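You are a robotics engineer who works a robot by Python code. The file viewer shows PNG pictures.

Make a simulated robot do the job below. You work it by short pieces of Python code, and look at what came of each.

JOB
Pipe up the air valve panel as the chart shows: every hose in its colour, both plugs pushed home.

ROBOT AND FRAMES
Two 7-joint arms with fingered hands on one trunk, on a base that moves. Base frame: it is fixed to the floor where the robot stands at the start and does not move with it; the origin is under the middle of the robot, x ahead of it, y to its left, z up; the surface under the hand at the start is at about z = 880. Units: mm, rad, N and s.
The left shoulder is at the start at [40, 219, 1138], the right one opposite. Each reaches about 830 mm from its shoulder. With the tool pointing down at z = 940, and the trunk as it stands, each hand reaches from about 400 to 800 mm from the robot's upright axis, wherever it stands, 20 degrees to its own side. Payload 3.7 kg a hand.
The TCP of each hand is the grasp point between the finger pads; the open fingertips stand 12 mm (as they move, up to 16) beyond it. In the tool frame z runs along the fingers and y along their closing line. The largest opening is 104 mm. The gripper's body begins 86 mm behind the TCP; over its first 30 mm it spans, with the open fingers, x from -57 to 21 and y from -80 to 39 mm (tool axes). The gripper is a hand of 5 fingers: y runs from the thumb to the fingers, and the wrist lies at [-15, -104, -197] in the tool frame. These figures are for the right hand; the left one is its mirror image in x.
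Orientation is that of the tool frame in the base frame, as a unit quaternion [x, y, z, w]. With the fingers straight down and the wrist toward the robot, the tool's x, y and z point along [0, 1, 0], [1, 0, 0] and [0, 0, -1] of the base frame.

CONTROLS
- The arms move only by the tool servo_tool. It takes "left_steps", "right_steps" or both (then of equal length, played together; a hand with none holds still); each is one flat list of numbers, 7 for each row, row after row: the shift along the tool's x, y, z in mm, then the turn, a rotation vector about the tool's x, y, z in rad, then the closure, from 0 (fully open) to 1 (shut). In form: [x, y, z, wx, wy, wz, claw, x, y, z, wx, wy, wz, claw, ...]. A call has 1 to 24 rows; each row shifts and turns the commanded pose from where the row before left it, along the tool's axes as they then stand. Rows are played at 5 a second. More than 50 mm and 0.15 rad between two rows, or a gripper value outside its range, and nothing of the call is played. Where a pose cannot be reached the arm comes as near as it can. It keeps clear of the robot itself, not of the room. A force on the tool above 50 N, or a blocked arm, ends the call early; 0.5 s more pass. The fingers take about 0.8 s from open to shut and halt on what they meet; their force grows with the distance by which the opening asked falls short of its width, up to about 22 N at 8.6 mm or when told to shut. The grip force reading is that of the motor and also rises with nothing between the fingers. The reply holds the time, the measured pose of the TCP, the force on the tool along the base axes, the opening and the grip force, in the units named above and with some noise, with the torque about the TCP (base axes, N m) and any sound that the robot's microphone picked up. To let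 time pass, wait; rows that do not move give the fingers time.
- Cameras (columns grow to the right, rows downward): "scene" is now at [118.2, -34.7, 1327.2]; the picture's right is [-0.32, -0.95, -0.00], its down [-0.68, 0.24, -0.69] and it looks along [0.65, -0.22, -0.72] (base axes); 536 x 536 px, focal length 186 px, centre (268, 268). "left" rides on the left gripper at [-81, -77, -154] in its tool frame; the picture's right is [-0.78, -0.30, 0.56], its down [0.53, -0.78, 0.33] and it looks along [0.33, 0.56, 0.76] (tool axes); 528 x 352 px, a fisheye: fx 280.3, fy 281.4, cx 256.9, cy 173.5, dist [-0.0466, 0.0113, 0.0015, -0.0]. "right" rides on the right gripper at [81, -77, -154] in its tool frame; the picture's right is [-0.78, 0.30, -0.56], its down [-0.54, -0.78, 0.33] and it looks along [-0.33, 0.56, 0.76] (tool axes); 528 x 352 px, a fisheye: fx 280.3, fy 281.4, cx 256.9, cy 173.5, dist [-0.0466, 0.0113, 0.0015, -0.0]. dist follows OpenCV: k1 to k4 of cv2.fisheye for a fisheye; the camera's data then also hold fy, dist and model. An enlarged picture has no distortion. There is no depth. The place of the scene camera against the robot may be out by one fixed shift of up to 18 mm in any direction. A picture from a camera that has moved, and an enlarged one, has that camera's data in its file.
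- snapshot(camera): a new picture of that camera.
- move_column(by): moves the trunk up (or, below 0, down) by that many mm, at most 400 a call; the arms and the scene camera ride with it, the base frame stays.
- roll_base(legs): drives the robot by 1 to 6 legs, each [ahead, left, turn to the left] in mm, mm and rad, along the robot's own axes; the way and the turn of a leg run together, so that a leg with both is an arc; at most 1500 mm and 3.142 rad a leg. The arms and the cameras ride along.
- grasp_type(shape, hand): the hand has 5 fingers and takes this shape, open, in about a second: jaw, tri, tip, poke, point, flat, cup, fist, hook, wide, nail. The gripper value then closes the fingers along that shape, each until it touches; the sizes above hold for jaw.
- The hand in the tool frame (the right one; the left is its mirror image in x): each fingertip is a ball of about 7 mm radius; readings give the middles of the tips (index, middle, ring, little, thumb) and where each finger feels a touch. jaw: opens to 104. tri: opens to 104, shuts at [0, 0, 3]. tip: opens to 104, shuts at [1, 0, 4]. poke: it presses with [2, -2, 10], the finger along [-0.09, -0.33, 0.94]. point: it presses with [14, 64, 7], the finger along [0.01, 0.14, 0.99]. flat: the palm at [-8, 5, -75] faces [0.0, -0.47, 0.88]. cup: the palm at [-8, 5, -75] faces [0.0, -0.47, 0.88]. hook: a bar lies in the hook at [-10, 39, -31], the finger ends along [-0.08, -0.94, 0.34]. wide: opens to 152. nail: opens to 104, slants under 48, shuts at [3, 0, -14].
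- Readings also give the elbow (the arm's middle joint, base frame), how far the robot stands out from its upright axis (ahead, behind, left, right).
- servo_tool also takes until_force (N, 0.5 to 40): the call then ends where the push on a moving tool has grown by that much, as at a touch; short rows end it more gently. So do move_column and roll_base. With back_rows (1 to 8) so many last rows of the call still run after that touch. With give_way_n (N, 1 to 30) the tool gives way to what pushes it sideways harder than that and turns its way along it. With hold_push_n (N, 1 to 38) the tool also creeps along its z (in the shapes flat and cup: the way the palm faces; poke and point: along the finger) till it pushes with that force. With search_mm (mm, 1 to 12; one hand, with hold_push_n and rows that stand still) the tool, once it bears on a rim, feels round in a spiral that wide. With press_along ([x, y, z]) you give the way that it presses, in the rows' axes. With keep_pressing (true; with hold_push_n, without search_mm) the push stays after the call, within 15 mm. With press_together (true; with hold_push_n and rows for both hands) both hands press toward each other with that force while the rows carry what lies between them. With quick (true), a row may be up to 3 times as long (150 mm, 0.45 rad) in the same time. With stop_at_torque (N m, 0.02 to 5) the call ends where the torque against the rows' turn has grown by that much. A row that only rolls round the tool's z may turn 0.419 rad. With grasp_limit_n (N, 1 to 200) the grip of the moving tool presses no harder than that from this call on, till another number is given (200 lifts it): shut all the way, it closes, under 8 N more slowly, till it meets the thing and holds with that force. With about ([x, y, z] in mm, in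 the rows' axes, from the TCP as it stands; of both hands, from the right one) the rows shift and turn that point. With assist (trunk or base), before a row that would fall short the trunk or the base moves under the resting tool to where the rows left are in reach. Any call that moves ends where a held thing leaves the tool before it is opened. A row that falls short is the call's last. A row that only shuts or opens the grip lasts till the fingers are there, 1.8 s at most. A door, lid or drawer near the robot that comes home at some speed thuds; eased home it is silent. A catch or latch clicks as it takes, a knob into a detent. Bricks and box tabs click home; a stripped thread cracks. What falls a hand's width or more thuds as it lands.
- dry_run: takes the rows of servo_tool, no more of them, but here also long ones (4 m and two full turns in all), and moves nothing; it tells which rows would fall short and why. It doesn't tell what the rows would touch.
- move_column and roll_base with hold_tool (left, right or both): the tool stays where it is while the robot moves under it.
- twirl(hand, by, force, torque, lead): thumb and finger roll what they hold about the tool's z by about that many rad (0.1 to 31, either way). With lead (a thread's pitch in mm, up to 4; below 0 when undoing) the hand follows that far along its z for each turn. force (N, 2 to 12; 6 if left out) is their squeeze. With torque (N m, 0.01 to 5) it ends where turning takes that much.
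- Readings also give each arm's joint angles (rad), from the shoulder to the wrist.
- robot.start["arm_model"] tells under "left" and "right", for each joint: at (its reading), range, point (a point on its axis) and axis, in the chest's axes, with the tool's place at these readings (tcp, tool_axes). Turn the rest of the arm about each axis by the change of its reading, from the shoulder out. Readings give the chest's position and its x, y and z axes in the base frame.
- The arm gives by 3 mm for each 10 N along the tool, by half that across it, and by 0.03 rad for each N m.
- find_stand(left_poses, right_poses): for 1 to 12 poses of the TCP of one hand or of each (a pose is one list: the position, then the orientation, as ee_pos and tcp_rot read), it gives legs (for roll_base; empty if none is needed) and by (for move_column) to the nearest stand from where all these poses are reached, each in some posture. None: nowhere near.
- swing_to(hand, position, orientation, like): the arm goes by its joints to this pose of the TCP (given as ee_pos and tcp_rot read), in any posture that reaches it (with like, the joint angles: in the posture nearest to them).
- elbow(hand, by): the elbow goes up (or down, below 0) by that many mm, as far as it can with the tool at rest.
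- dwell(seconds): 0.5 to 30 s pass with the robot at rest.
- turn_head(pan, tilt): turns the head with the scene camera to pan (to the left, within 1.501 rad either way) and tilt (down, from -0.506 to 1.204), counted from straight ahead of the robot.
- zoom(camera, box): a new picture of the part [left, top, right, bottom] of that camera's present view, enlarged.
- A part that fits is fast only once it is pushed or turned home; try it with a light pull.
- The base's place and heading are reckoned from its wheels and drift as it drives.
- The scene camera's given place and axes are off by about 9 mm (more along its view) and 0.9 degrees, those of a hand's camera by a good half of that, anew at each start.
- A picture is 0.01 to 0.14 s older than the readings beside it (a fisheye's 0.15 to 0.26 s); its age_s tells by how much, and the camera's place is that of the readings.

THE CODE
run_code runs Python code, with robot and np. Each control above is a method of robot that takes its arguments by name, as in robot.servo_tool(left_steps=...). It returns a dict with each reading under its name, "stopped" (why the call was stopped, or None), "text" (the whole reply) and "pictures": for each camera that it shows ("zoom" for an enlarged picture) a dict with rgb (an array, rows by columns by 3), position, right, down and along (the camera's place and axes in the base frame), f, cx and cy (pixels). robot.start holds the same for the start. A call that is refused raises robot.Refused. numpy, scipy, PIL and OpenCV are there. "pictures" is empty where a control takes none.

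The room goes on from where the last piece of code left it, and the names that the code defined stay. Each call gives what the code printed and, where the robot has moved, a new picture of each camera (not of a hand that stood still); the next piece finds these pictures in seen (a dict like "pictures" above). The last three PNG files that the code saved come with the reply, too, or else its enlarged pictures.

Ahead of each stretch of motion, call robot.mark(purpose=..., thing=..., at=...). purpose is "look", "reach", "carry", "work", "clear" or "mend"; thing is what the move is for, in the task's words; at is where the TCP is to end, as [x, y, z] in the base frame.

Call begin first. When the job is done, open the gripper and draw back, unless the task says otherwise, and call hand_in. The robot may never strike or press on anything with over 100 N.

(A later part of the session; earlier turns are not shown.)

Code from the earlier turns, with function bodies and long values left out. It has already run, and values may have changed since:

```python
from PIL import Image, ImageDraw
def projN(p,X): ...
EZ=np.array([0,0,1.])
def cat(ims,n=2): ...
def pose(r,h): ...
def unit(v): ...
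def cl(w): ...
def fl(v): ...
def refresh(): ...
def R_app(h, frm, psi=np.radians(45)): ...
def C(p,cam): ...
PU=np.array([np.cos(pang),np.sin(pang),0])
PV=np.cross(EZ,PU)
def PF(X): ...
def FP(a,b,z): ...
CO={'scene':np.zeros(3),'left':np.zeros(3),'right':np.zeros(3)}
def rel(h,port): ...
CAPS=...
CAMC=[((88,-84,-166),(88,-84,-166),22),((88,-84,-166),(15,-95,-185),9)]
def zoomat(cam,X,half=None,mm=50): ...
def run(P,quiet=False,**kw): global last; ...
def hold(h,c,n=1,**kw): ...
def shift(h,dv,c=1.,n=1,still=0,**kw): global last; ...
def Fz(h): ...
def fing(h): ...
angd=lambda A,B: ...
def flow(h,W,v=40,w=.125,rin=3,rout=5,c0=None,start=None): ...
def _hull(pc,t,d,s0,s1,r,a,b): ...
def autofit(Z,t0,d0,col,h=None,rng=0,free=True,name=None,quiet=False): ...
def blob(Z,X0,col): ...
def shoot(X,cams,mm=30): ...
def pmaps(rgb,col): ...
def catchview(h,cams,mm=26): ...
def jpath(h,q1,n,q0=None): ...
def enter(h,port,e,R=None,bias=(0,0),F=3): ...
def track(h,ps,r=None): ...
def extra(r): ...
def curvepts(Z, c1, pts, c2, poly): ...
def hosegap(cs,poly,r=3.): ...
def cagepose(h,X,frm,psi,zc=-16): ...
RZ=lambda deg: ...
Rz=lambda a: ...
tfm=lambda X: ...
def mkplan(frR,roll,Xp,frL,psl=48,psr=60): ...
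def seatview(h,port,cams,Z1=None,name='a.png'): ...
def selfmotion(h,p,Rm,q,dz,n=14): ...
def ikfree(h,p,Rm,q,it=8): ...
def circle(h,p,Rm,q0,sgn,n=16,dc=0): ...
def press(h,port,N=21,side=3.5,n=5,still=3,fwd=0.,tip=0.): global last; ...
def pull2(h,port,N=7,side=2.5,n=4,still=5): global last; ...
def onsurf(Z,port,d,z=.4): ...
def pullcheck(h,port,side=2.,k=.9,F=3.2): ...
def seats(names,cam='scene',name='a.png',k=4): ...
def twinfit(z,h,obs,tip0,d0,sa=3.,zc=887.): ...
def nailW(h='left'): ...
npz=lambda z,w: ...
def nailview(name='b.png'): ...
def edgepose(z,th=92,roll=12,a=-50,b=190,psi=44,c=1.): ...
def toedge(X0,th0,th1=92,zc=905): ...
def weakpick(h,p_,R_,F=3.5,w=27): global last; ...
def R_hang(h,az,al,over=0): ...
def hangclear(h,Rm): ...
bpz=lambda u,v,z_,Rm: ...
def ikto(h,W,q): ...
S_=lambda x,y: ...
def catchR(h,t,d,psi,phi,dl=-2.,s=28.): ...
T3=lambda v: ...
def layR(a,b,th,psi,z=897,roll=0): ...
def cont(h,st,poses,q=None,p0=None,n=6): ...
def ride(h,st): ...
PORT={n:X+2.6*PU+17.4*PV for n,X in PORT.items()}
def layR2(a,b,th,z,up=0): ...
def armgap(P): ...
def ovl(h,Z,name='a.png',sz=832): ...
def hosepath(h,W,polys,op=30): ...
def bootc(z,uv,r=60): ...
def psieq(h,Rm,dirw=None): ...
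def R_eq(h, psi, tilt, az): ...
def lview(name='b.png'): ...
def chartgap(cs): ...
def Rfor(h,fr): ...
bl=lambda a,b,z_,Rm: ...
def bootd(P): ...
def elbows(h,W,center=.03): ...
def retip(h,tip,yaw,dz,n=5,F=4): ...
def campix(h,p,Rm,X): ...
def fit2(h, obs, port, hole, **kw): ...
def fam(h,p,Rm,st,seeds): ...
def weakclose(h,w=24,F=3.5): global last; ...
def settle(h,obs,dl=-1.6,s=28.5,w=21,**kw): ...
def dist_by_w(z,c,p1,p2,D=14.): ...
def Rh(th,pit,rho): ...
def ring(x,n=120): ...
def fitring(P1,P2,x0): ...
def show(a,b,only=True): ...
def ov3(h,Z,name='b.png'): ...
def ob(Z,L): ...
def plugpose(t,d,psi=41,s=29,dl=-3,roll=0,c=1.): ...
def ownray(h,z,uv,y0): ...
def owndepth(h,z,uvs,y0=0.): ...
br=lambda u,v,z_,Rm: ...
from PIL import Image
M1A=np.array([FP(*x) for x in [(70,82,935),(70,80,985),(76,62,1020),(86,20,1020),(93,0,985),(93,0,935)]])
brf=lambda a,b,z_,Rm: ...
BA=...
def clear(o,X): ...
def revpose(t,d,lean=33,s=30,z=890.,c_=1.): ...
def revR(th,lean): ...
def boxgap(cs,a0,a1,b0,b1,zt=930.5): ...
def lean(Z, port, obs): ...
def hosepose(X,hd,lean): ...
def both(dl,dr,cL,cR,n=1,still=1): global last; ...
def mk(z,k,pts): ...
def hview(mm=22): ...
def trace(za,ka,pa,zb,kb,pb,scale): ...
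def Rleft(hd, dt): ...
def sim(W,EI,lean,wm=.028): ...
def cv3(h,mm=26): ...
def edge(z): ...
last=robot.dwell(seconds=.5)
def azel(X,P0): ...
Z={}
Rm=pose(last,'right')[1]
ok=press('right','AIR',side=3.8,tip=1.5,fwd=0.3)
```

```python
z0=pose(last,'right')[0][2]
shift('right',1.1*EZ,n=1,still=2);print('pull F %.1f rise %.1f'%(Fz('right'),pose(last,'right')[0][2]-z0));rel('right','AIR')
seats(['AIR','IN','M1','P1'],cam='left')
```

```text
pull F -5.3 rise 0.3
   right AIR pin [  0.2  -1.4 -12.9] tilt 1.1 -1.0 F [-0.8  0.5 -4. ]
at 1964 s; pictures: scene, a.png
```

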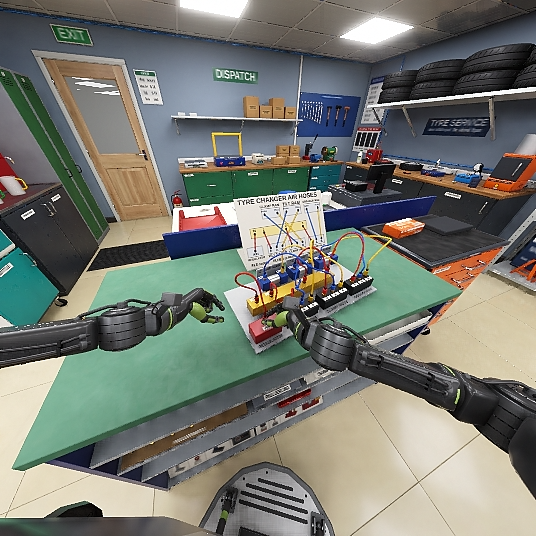

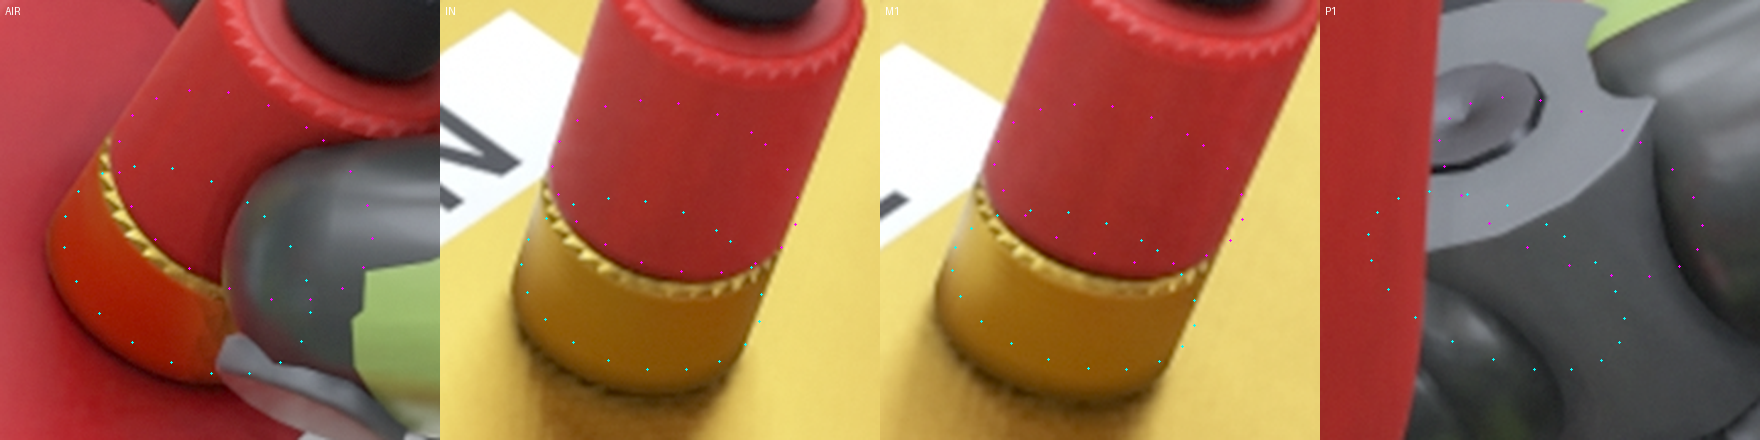

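```python
pr,Rr=pose(last,'right');bk=-unit(np.array([Rr[0,2],Rr[1,2],0]))
camR=np.array([81,-77,-154.]);alR=np.array([-.33,.56,.76]);rtR=np.array([-.78,.3,-.56]);dnR=np.array([-.54,-.78,.33])
for a_,b_,z_,fr,ps in[(230,-130,970,35,55),(280,-150,970,40,55),(330,-150,970,45,55),(300,-130,970,30,58),(330,-170,960,40,55),(380,-150,970,50,55)]:
    R_=R_app('right',fr,np.radians(ps));p_=FP(a_,b_,z_);cp=p_+R_@camR
    o=[]
    for n in('P1','A2','P3','B3','M2','M3','PULL1','PULL3'):
        vt=R_.T@unit(PORT[n]-cp);o.append((n,azel(cp,PORT[n])[1],round(np.degrees(np.arctan2(vt@rtR,vt@alR))),round(np.degrees(np.arctan2(vt@dnR,vt@alR)))))
    print((a_,b_,z_,fr,ps),PF(cp).round(),o)
    W_=flow('right',[(pr+9*EZ+13*bk,Rr,0.),(pr+30*EZ+60*bk,Rr,0.),(p_,R_,0.)],v=35,w=.08);track('right',W_)
```

```text
(230, -130, 970, 35, 55) [ 213. -239. 1125.] [('P1', 36, -31, 16), ('A2', 38, -7, -4), ('P3', 35, 7, -14), ('B3', 31, 15, -21), ('M2', 31, -20, -5), ('M3', 30, -6, -14), ('PULL1', 25, -27, -6), ('PULL3', 23, 0, -25)]
  track right end [ 0.86  1.21 -1.15  2.07  0.68 -0.44  1.81] min margin 0.24 maxerr 0.0 elbow over table z 9999
(280, -150, 970, 40, 55) [ 272. -261. 1125.] [('P1', 32, -36, 17), ('A2', 37, -14, -2), ('P3', 35, 1, -11), ('B3', 32, 11, -18), ('M2', 29, -24, -4), ('M3', 29, -11, -13), ('PULL1', 24, -30, -6), ('PULL3', 23, -2, -24)]
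  track right end [ 1.08  1.28 -1.38  1.88  1.54 -0.26  0.97] min margin 0.25 maxerr 0.0 elbow over table z 9999
(330, -150, 970, 45, 55) [ 332. -261. 1125.] [('P1', 29, -40, 18), ('A2', 36, -19, 1), ('P3', 36, -4, -8), ('B3', 35, 7, -14), ('M2', 28, -28, -2), ('M3', 30, -14, -10), ('PULL1', 23, -32, -5), ('PULL3', 24, -4, -22)]
  track right end [ 0.99  1.2  -1.19  1.6   2.15 -0.47  0.27] min margin 0.25 maxerr 0.0 elbow over table z 9999
(300, -130, 970, 30, 58) [ 277. -244. 1120.] [('P1', 32, -40, 30), ('A2', 38, -17, 6), ('P3', 36, -4, -6), ('B3', 33, 5, -14), ('M2', 30, -28, 6), ('M3', 30, -16, -6), ('PULL1', 24, -34, 5), ('PULL3', 23, -9, -18)]
  track right end [ 0.91  1.22 -1.19  1.88  0.84 -0.3   1.71] min margin 0.25 maxerr 0.0 elbow over table z 9999
(330, -170, 960, 40, 55) [ 322. -281. 1115.] [('P1', 27, -43, 19), ('A2', 33, -22, 0), ('P3', 33, -9, -10), ('B3', 31, 2, -16), ('M2', 26, -31, -2), ('M3', 27, -18, -11), ('PULL1', 21, -35, -5), ('PULL3', 22, -9, -22)]
  track right end [ 0.96  1.28 -1.24  1.7   2.09 -0.34  0.37] min margin 0.24 maxerr 0.0 elbow over table z 9999
(380, -150, 970, 50, 55) [ 392. -260. 1125.] [('P1', 26, -43, 18), ('A2', 34, -24, 4), ('P3', 37, -10, -5), ('B3', 36, 2, -11), ('M2', 27, -31, -1), ('M3', 29, -18, -8), ('PULL1', 22, -34, -5), ('PULL3', 24, -6, -21)]
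  track right end [ 0.99  1.07 -1.07  1.27  2.3  -0.76 -0.01] min margin 0.26 maxerr 0.0 elbow over table z 9999
at 1964 s; pictures: none, as the robot has not moved
```

```python
Rend=R_app('right',30,np.radians(54));pend=FP(310,-150,968)
robot.mark(purpose='clear',thing='red plug in AIR',at=fl(pend))
shift('right',-3.2*EZ,n=1,still=0);print(Fz('right'))
hold('right',cl(20),2);fing('right')
pr,Rr=pose(last,'right');bk=-unit(np.array([Rr[0,2],Rr[1,2],0]))
W_=flow('right',[(pr+9*EZ+13*bk,Rr,cl(20)),(pr+28*EZ+65*bk,Rr,cl(22)),(FP(130,-120,978),Rr,cl(50)),(pend,Rend,0.)],v=35,w=.08)
hosepath('right',W_,[M1A,BA]+[[PORT[n],PORT[n]+80*EZ] for n in('P1','A1','B1','P2','B2','P3')],op=50);track('right',W_)
run({'right':W_});fing('right')
```

```text
-0.2
  right tips [-0.7, 17.3, 4.2]  [0.6, -17.5, 4.1] touch None w 16.8 ff 0.0 F [-0.3, 0.0, 0.1]
[[ 25  22  27  33  52  79 104 129 157 180 200 216 229 236 239]
 [ 59  54  52  53  59  74  91 110 133 160 179 193 204 210 213]
 [ 26  23  27  33  52  79 105 129 157 180 200 217 229 236 239]
 [ 59  54  50  53  59  74  91 110 134 160 179 193 204 211 213]
 [ 91  88  80  76  80  84  90  99 116 137 159 174 182 187 189]
 [141 139 137 126 119 119 114 108 109 116 129 141 151 157 160]
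 [209 204 198 192 180 170 159 149 137 127 122 122 123 125 126]
 [267 261 253 243 235 221 206 190 176 161 145 135 129 126 125]
 [943 952 964 968 969 970 970 969 967 965 962 959 957 956 956]]
  track right end [ 0.94  1.27 -1.21  1.9   0.95 -0.34  1.57] min margin 0.21 maxerr 0.0 elbow over table z 9999
   right err [2.2 0.2 2.2] rot 0.008
  right tips [0.5, 56.0, 3.8]  [0.2, -60.1, 1.9] touch None w 101.5 ff 0.1 F [-0.4, 0.0, 0.8]
at 1970 s; pictures: scene, right
```

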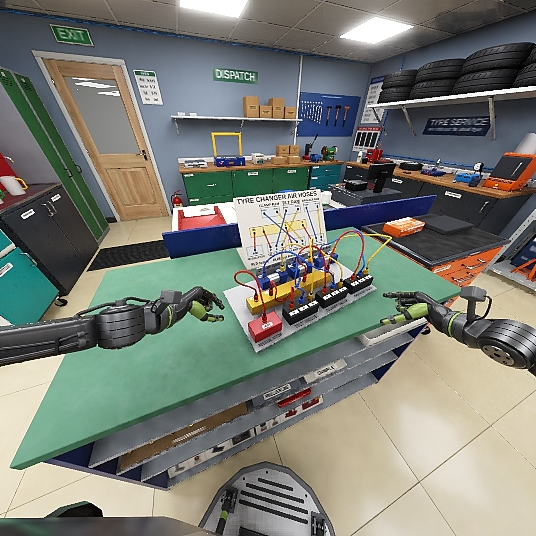

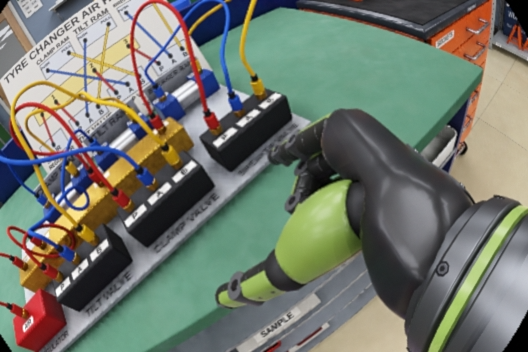

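```python
seats(['AIR','P1','A1','B1','P2','A2','B2','P3','A3','B3'],cam='right',name='a.png',k=4)
seats(['IN','M1','M2','M3','PUSH1','PULL1','PUSH2','PULL2','PUSH3','PULL3'],cam='right',name='b.png',k=4)
z=robot.zoom(camera='scene',box=[215,185,405,375])['pictures']['zoom'];Image.fromarray(z['rgb']).resize((1072,1072),Image.LANCZOS).save('c.png')
```

```text
at 1970 s; pictures: a.png, b.png, c.png
```

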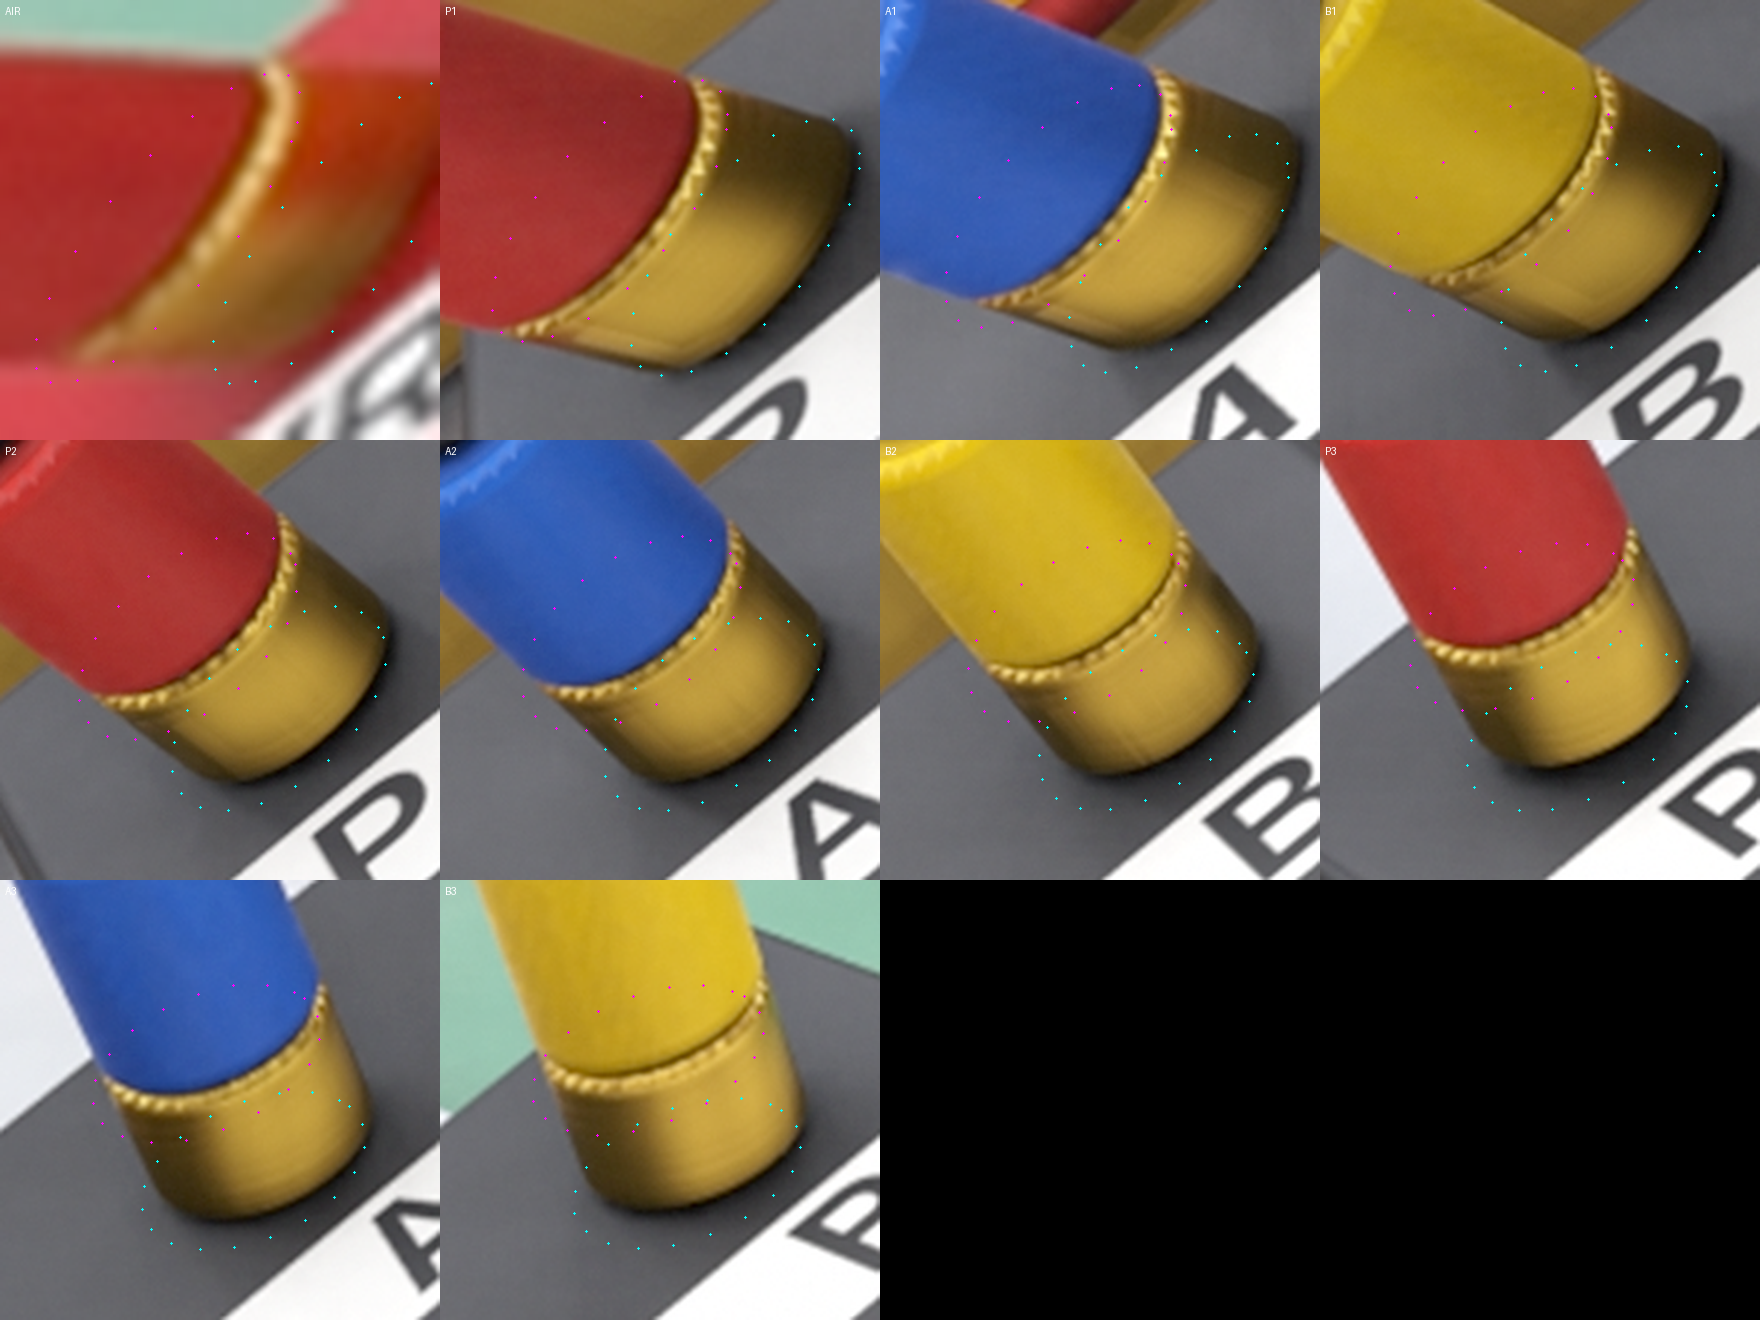

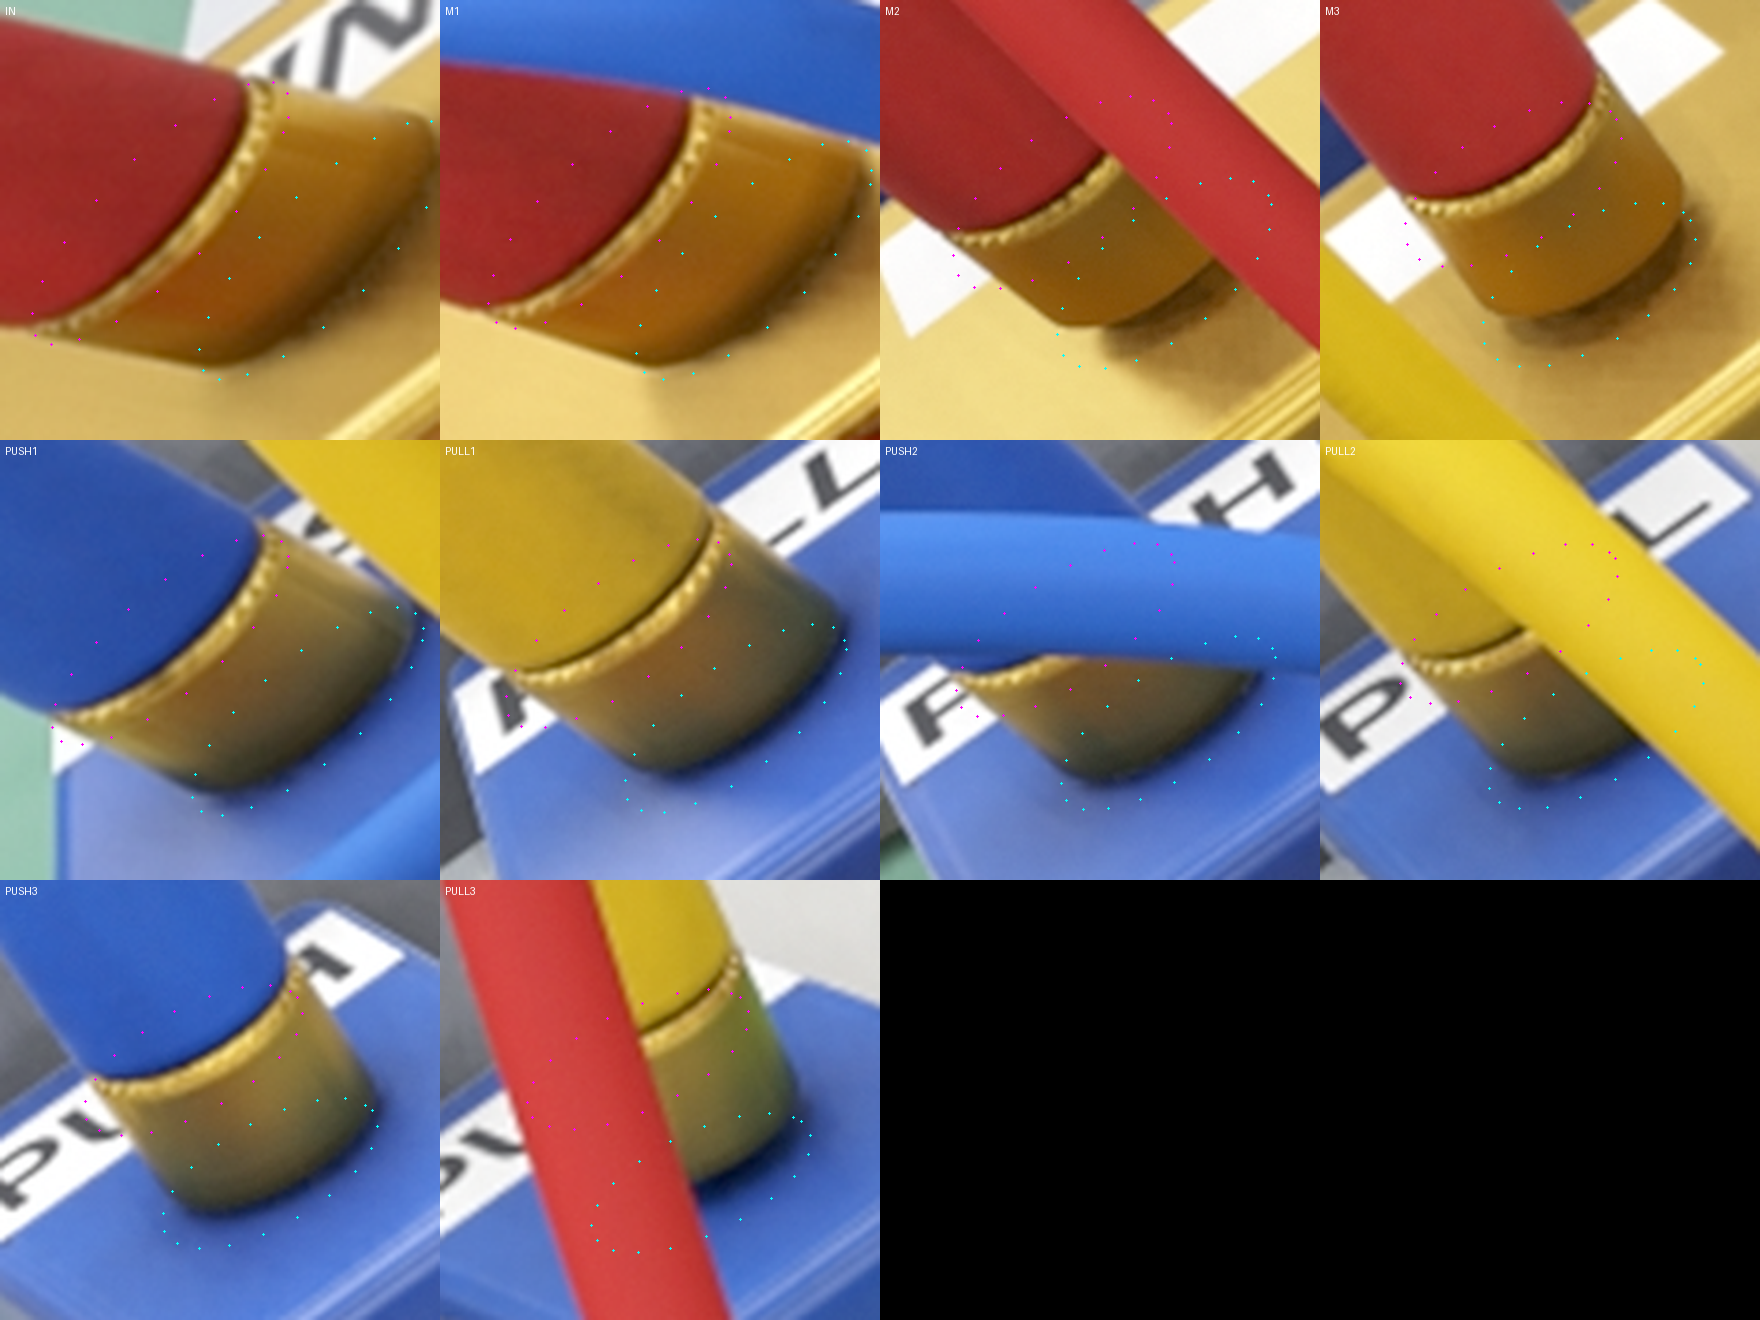

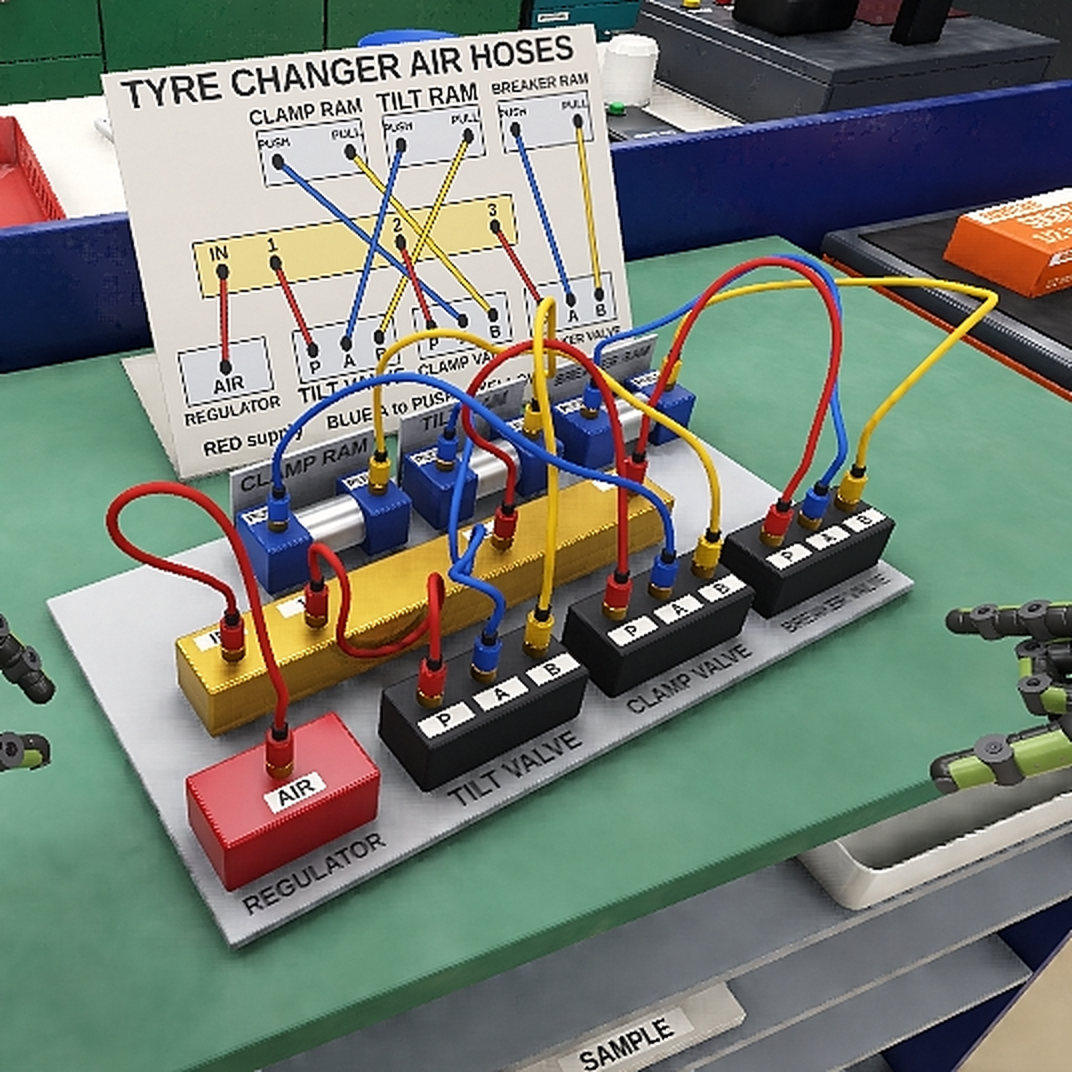

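```python
import cv2
print({k:PF(v).round(1).tolist() for k,v in PORT.items()})
def upr(n,cam,sc=22,W=440,H=560,zc=3):
    z=zoomat(cam,PORT[n]+zc*EZ,mm=16);pc=C(z,cam);X0=PORT[n]
    v=unit(X0-pc['position']);r=unit(np.cross(v,EZ));u=np.cross(r,v)
    xs=(np.arange(W)-W/2)/sc;ys=(H*.55-np.arange(H))/sc
    Pp=X0+xs[None,:,None]*r+ys[:,None,None]*u
    uv=projN(pc,Pp.reshape(-1,3)).reshape(H,W,2).astype(np.float32)
    im=cv2.remap(z['rgb'],uv[...,0],uv[...,1],cv2.INTER_CUBIC)
    return im,np.degrees(np.arcsin(-v[2]))
def showup(names,cam,name,k=4):
    ims=[]
    for n in names:
        im,el=upr(n,cam);im=Image.fromarray((255*(im/255.)**.6).astype(np.uint8));d_=ImageDraw.Draw(im)
        for y in range(0,560,22): d_.line([0,y,8 if (y//22)%5 else 18,y],fill='white')
        yb=560*.55+7*np.sin(np.radians(el))*22;d_.line([380,yb,440,yb],fill='cyan');d_.line([20,yb,60,yb],fill='cyan')
        d_.text((25,5),'%s el %.0f'%(n,el),fill='white');ims.append(im)
    cat(ims,k).save(name)
refresh()
showup(['IN','M1','M2','M3','PUSH1','PULL1','PUSH3','PULL3'],'right','a.png')
showup(['IN','M1','M2','M3','PUSH1','PULL1','PUSH3','PULL3'],'scene','b.png')
showup(['P1','A1','B1','P2','B2','P3','A3','B3'],'right','c.png')
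```

```text
{'A1': [129.0, 0.3, 930.5], 'A2': [263.7, 0.2, 930.5], 'A3': [398.3, 0.1, 930.5], 'AIR': [0.0, 0.0, 930.5], 'B1': [165.9, 0.1, 930.5], 'B2': [300.5, 0.1, 930.5], 'B3': [435.1, 0.0, 930.5], 'IN': [15.0, 82.1, 930.5], 'M1': [70.1, 81.9, 930.5], 'M2': [207.1, 82.5, 930.5], 'M3': [318.7, 82.1, 930.5], 'P1': [93.2, 0.6, 930.5], 'P2': [226.8, 0.4, 930.5], 'P3': [361.4, 0.2, 930.5], 'PULL1': [168.0, 167.2, 930.5], 'PULL2': [302.5, 167.8, 930.5], 'PULL3': [437.4, 167.2, 930.5], 'PUSH1': [90.6, 167.9, 930.5], 'PUSH2': [225.2, 167.2, 930.5], 'PUSH3': [359.5, 167.9, 930.5]}
at 1970 s; pictures: a.png, b.png, c.png
```

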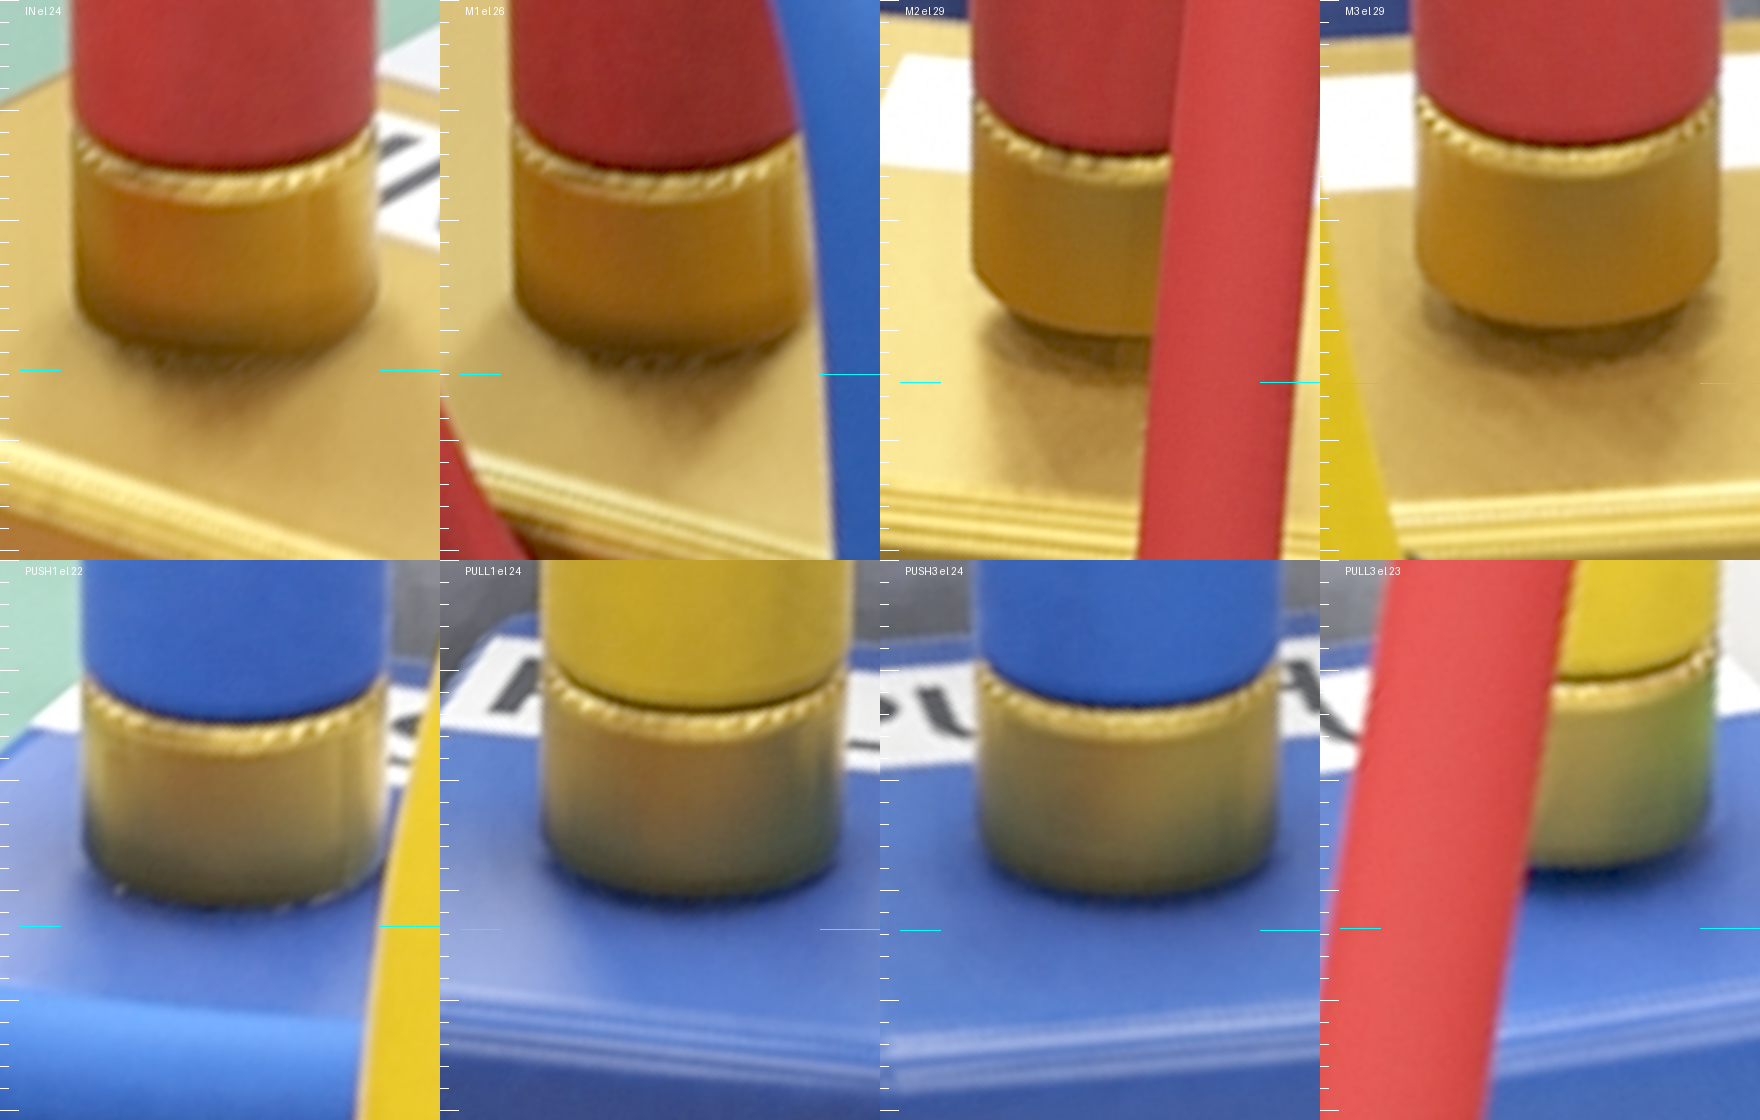

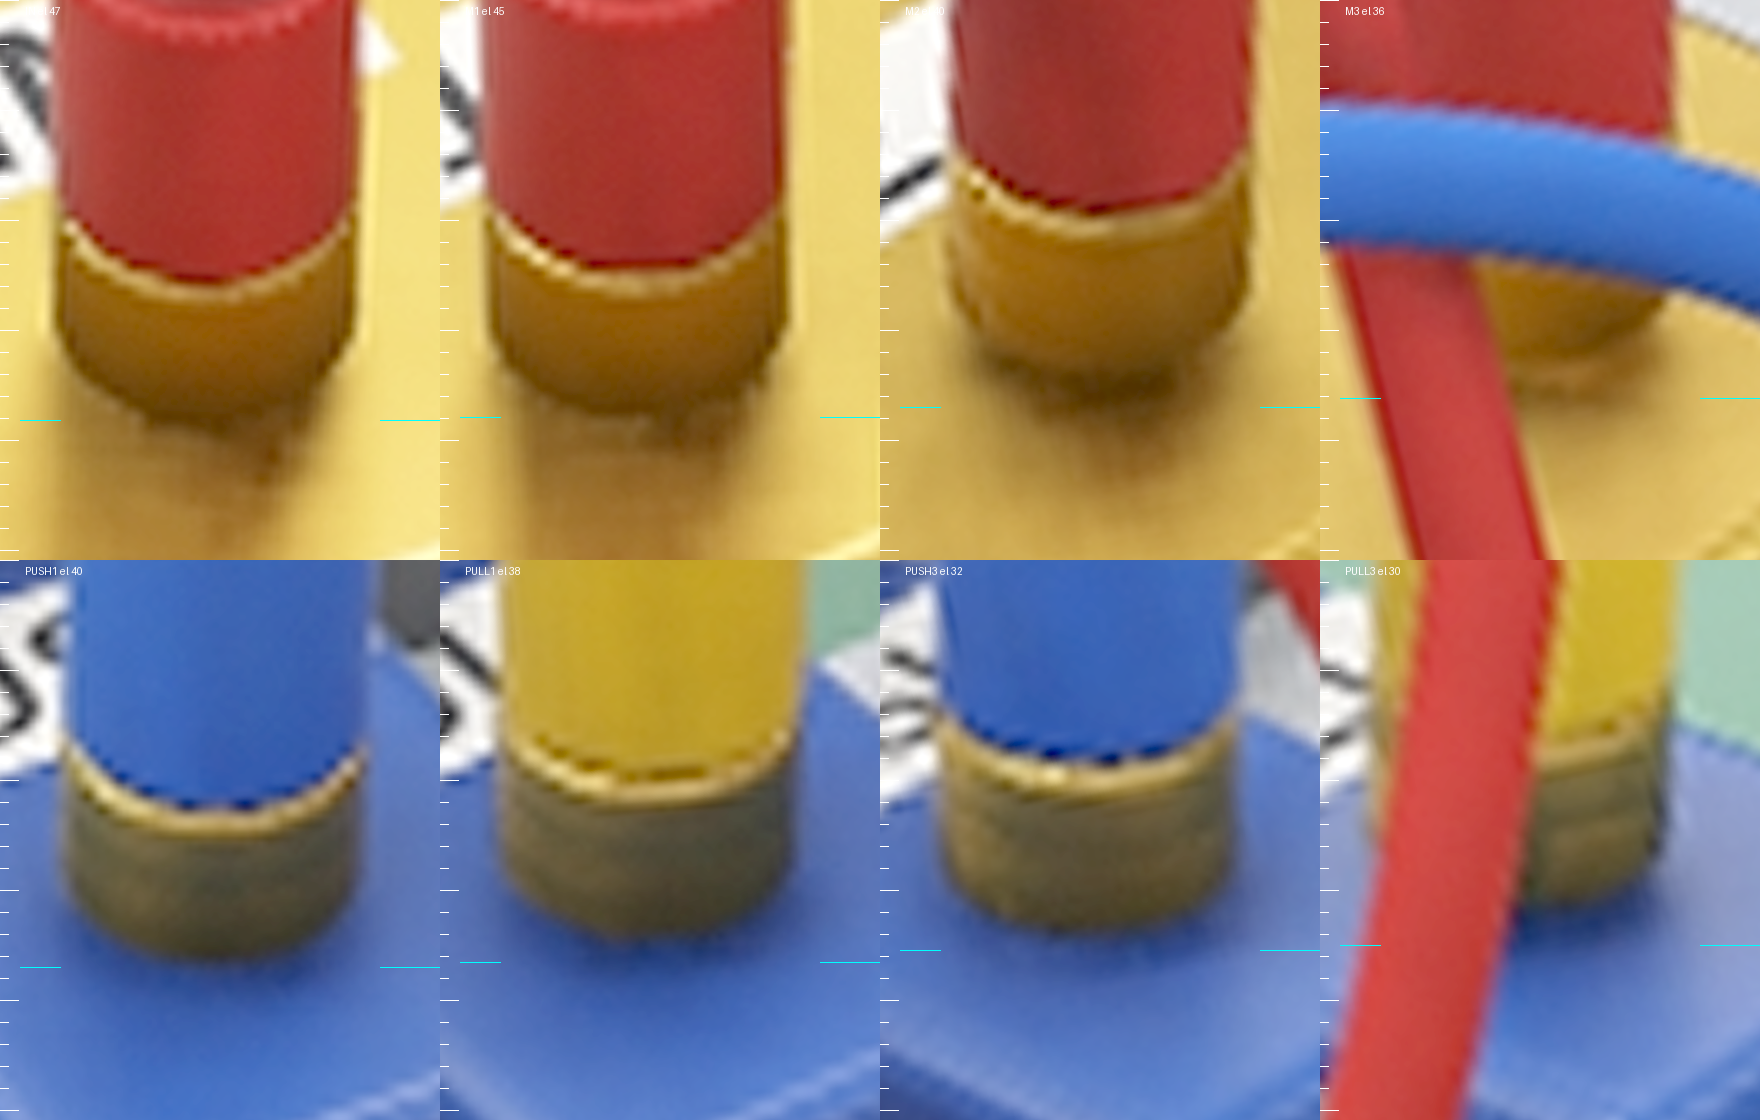

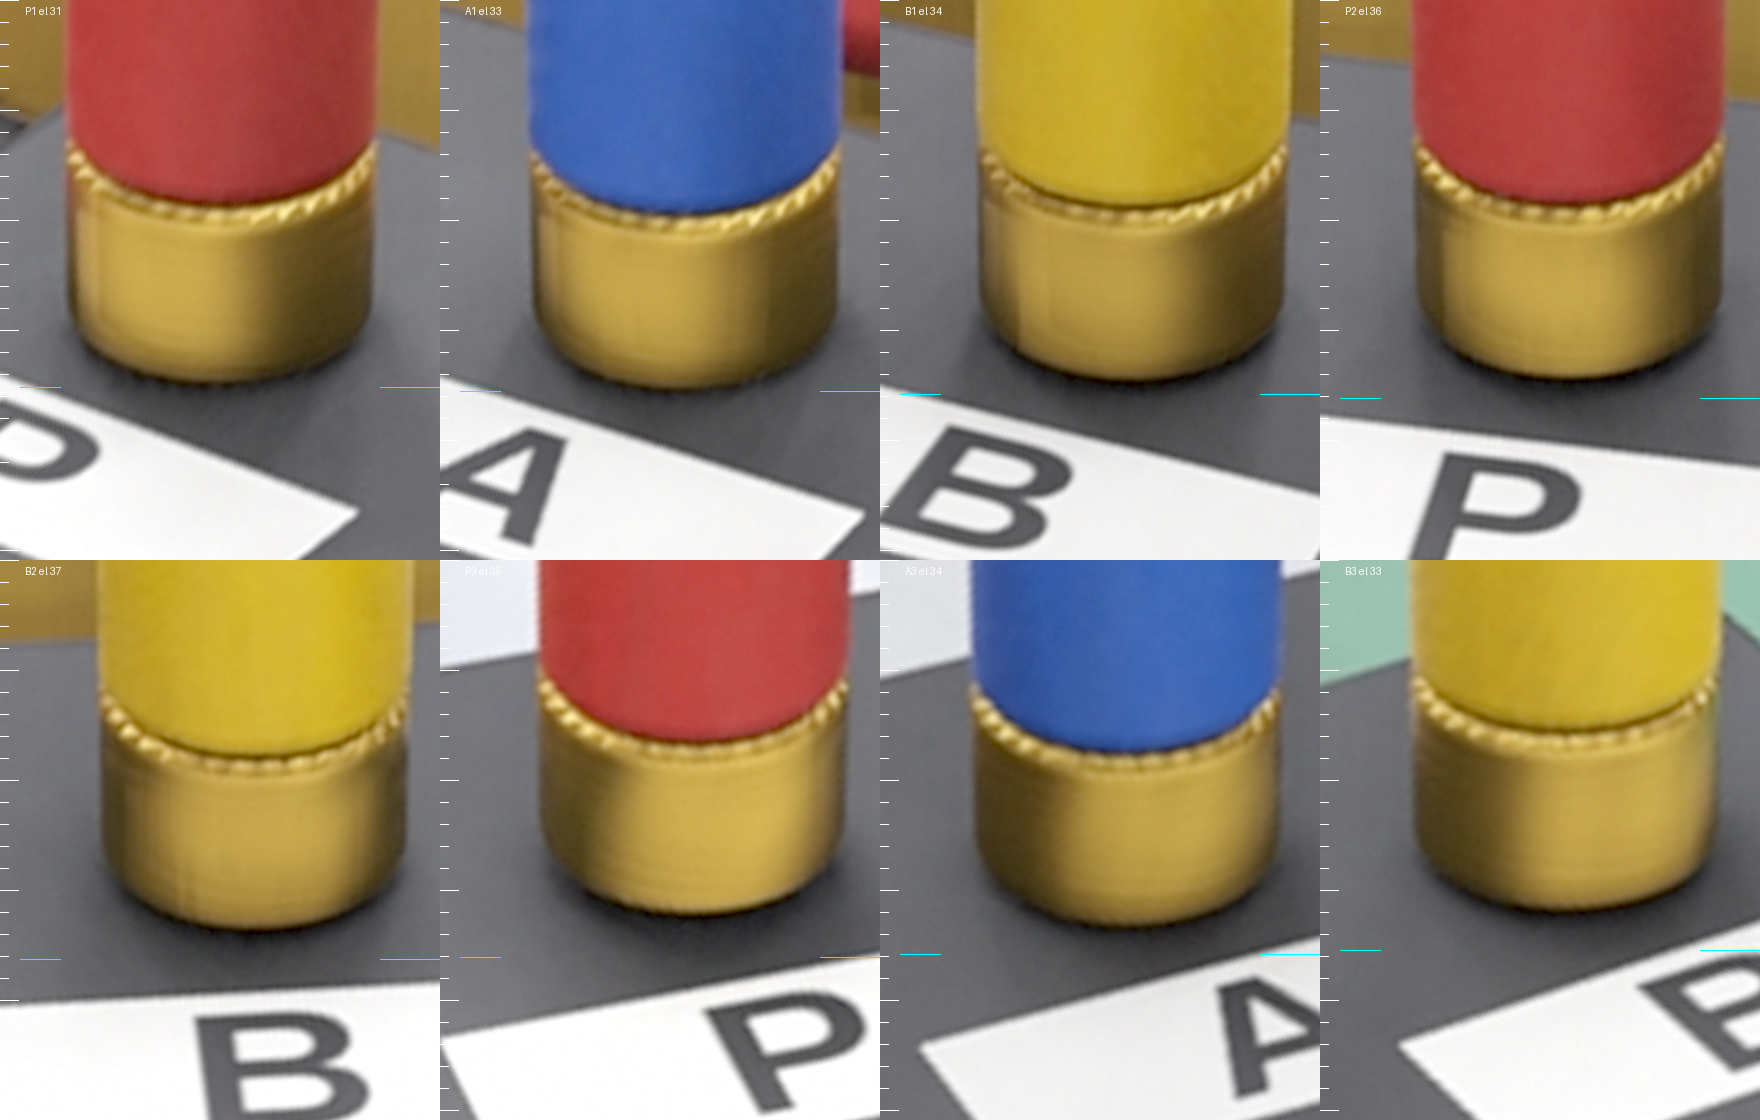

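```python
print(CAPS,CAMC,CO)
for k in('left','right'):
    s_=robot.snapshot(camera=k)['pictures'][k];Image.fromarray(s_['rgb']).resize((1584,1056),Image.LANCZOS).save({'left':'a.png','right':'b.png'}[k])
```

```text
[((0, -12, 3), (0, -22, -22), 8.5), ((0, -22, -22), (2, -35, -50), 10), ((2, -35, -50), (3, -45, -95), 18), ((0, 11, 4), (0, 18, -20), 8), ((0, 18, -20), (0, 25, -48), 9), ((0, 25, -48), (5, 22, -95), 11), ((-10, 28, -45), (-10, 5, -40), 9), ((-27, 28, -48), (-26, 3, -46), 9), ((-45, 25, -58), (-38, 0, -55), 9), ((-10, 28, -45), (-12, 20, -95), 10), ((-27, 28, -48), (-28, 20, -95), 10), ((-45, 25, -58), (-46, 18, -95), 10), ((-35, 8, -105), (-30, -60, -140), 24), ((0, 8, -105), (0, -60, -140), 24), ((-15, -70, -150), (-15, -104, -197), 42)] [((88, -84, -166), (88, -84, -166), 22), ((88, -84, -166), (15, -95, -185), 9)] {'scene': array([0., 0., 0.]), 'left': array([0., 0., 0.]), 'right': array([0., 0., 0.])}
at 1970 s; pictures: a.png, b.png
```

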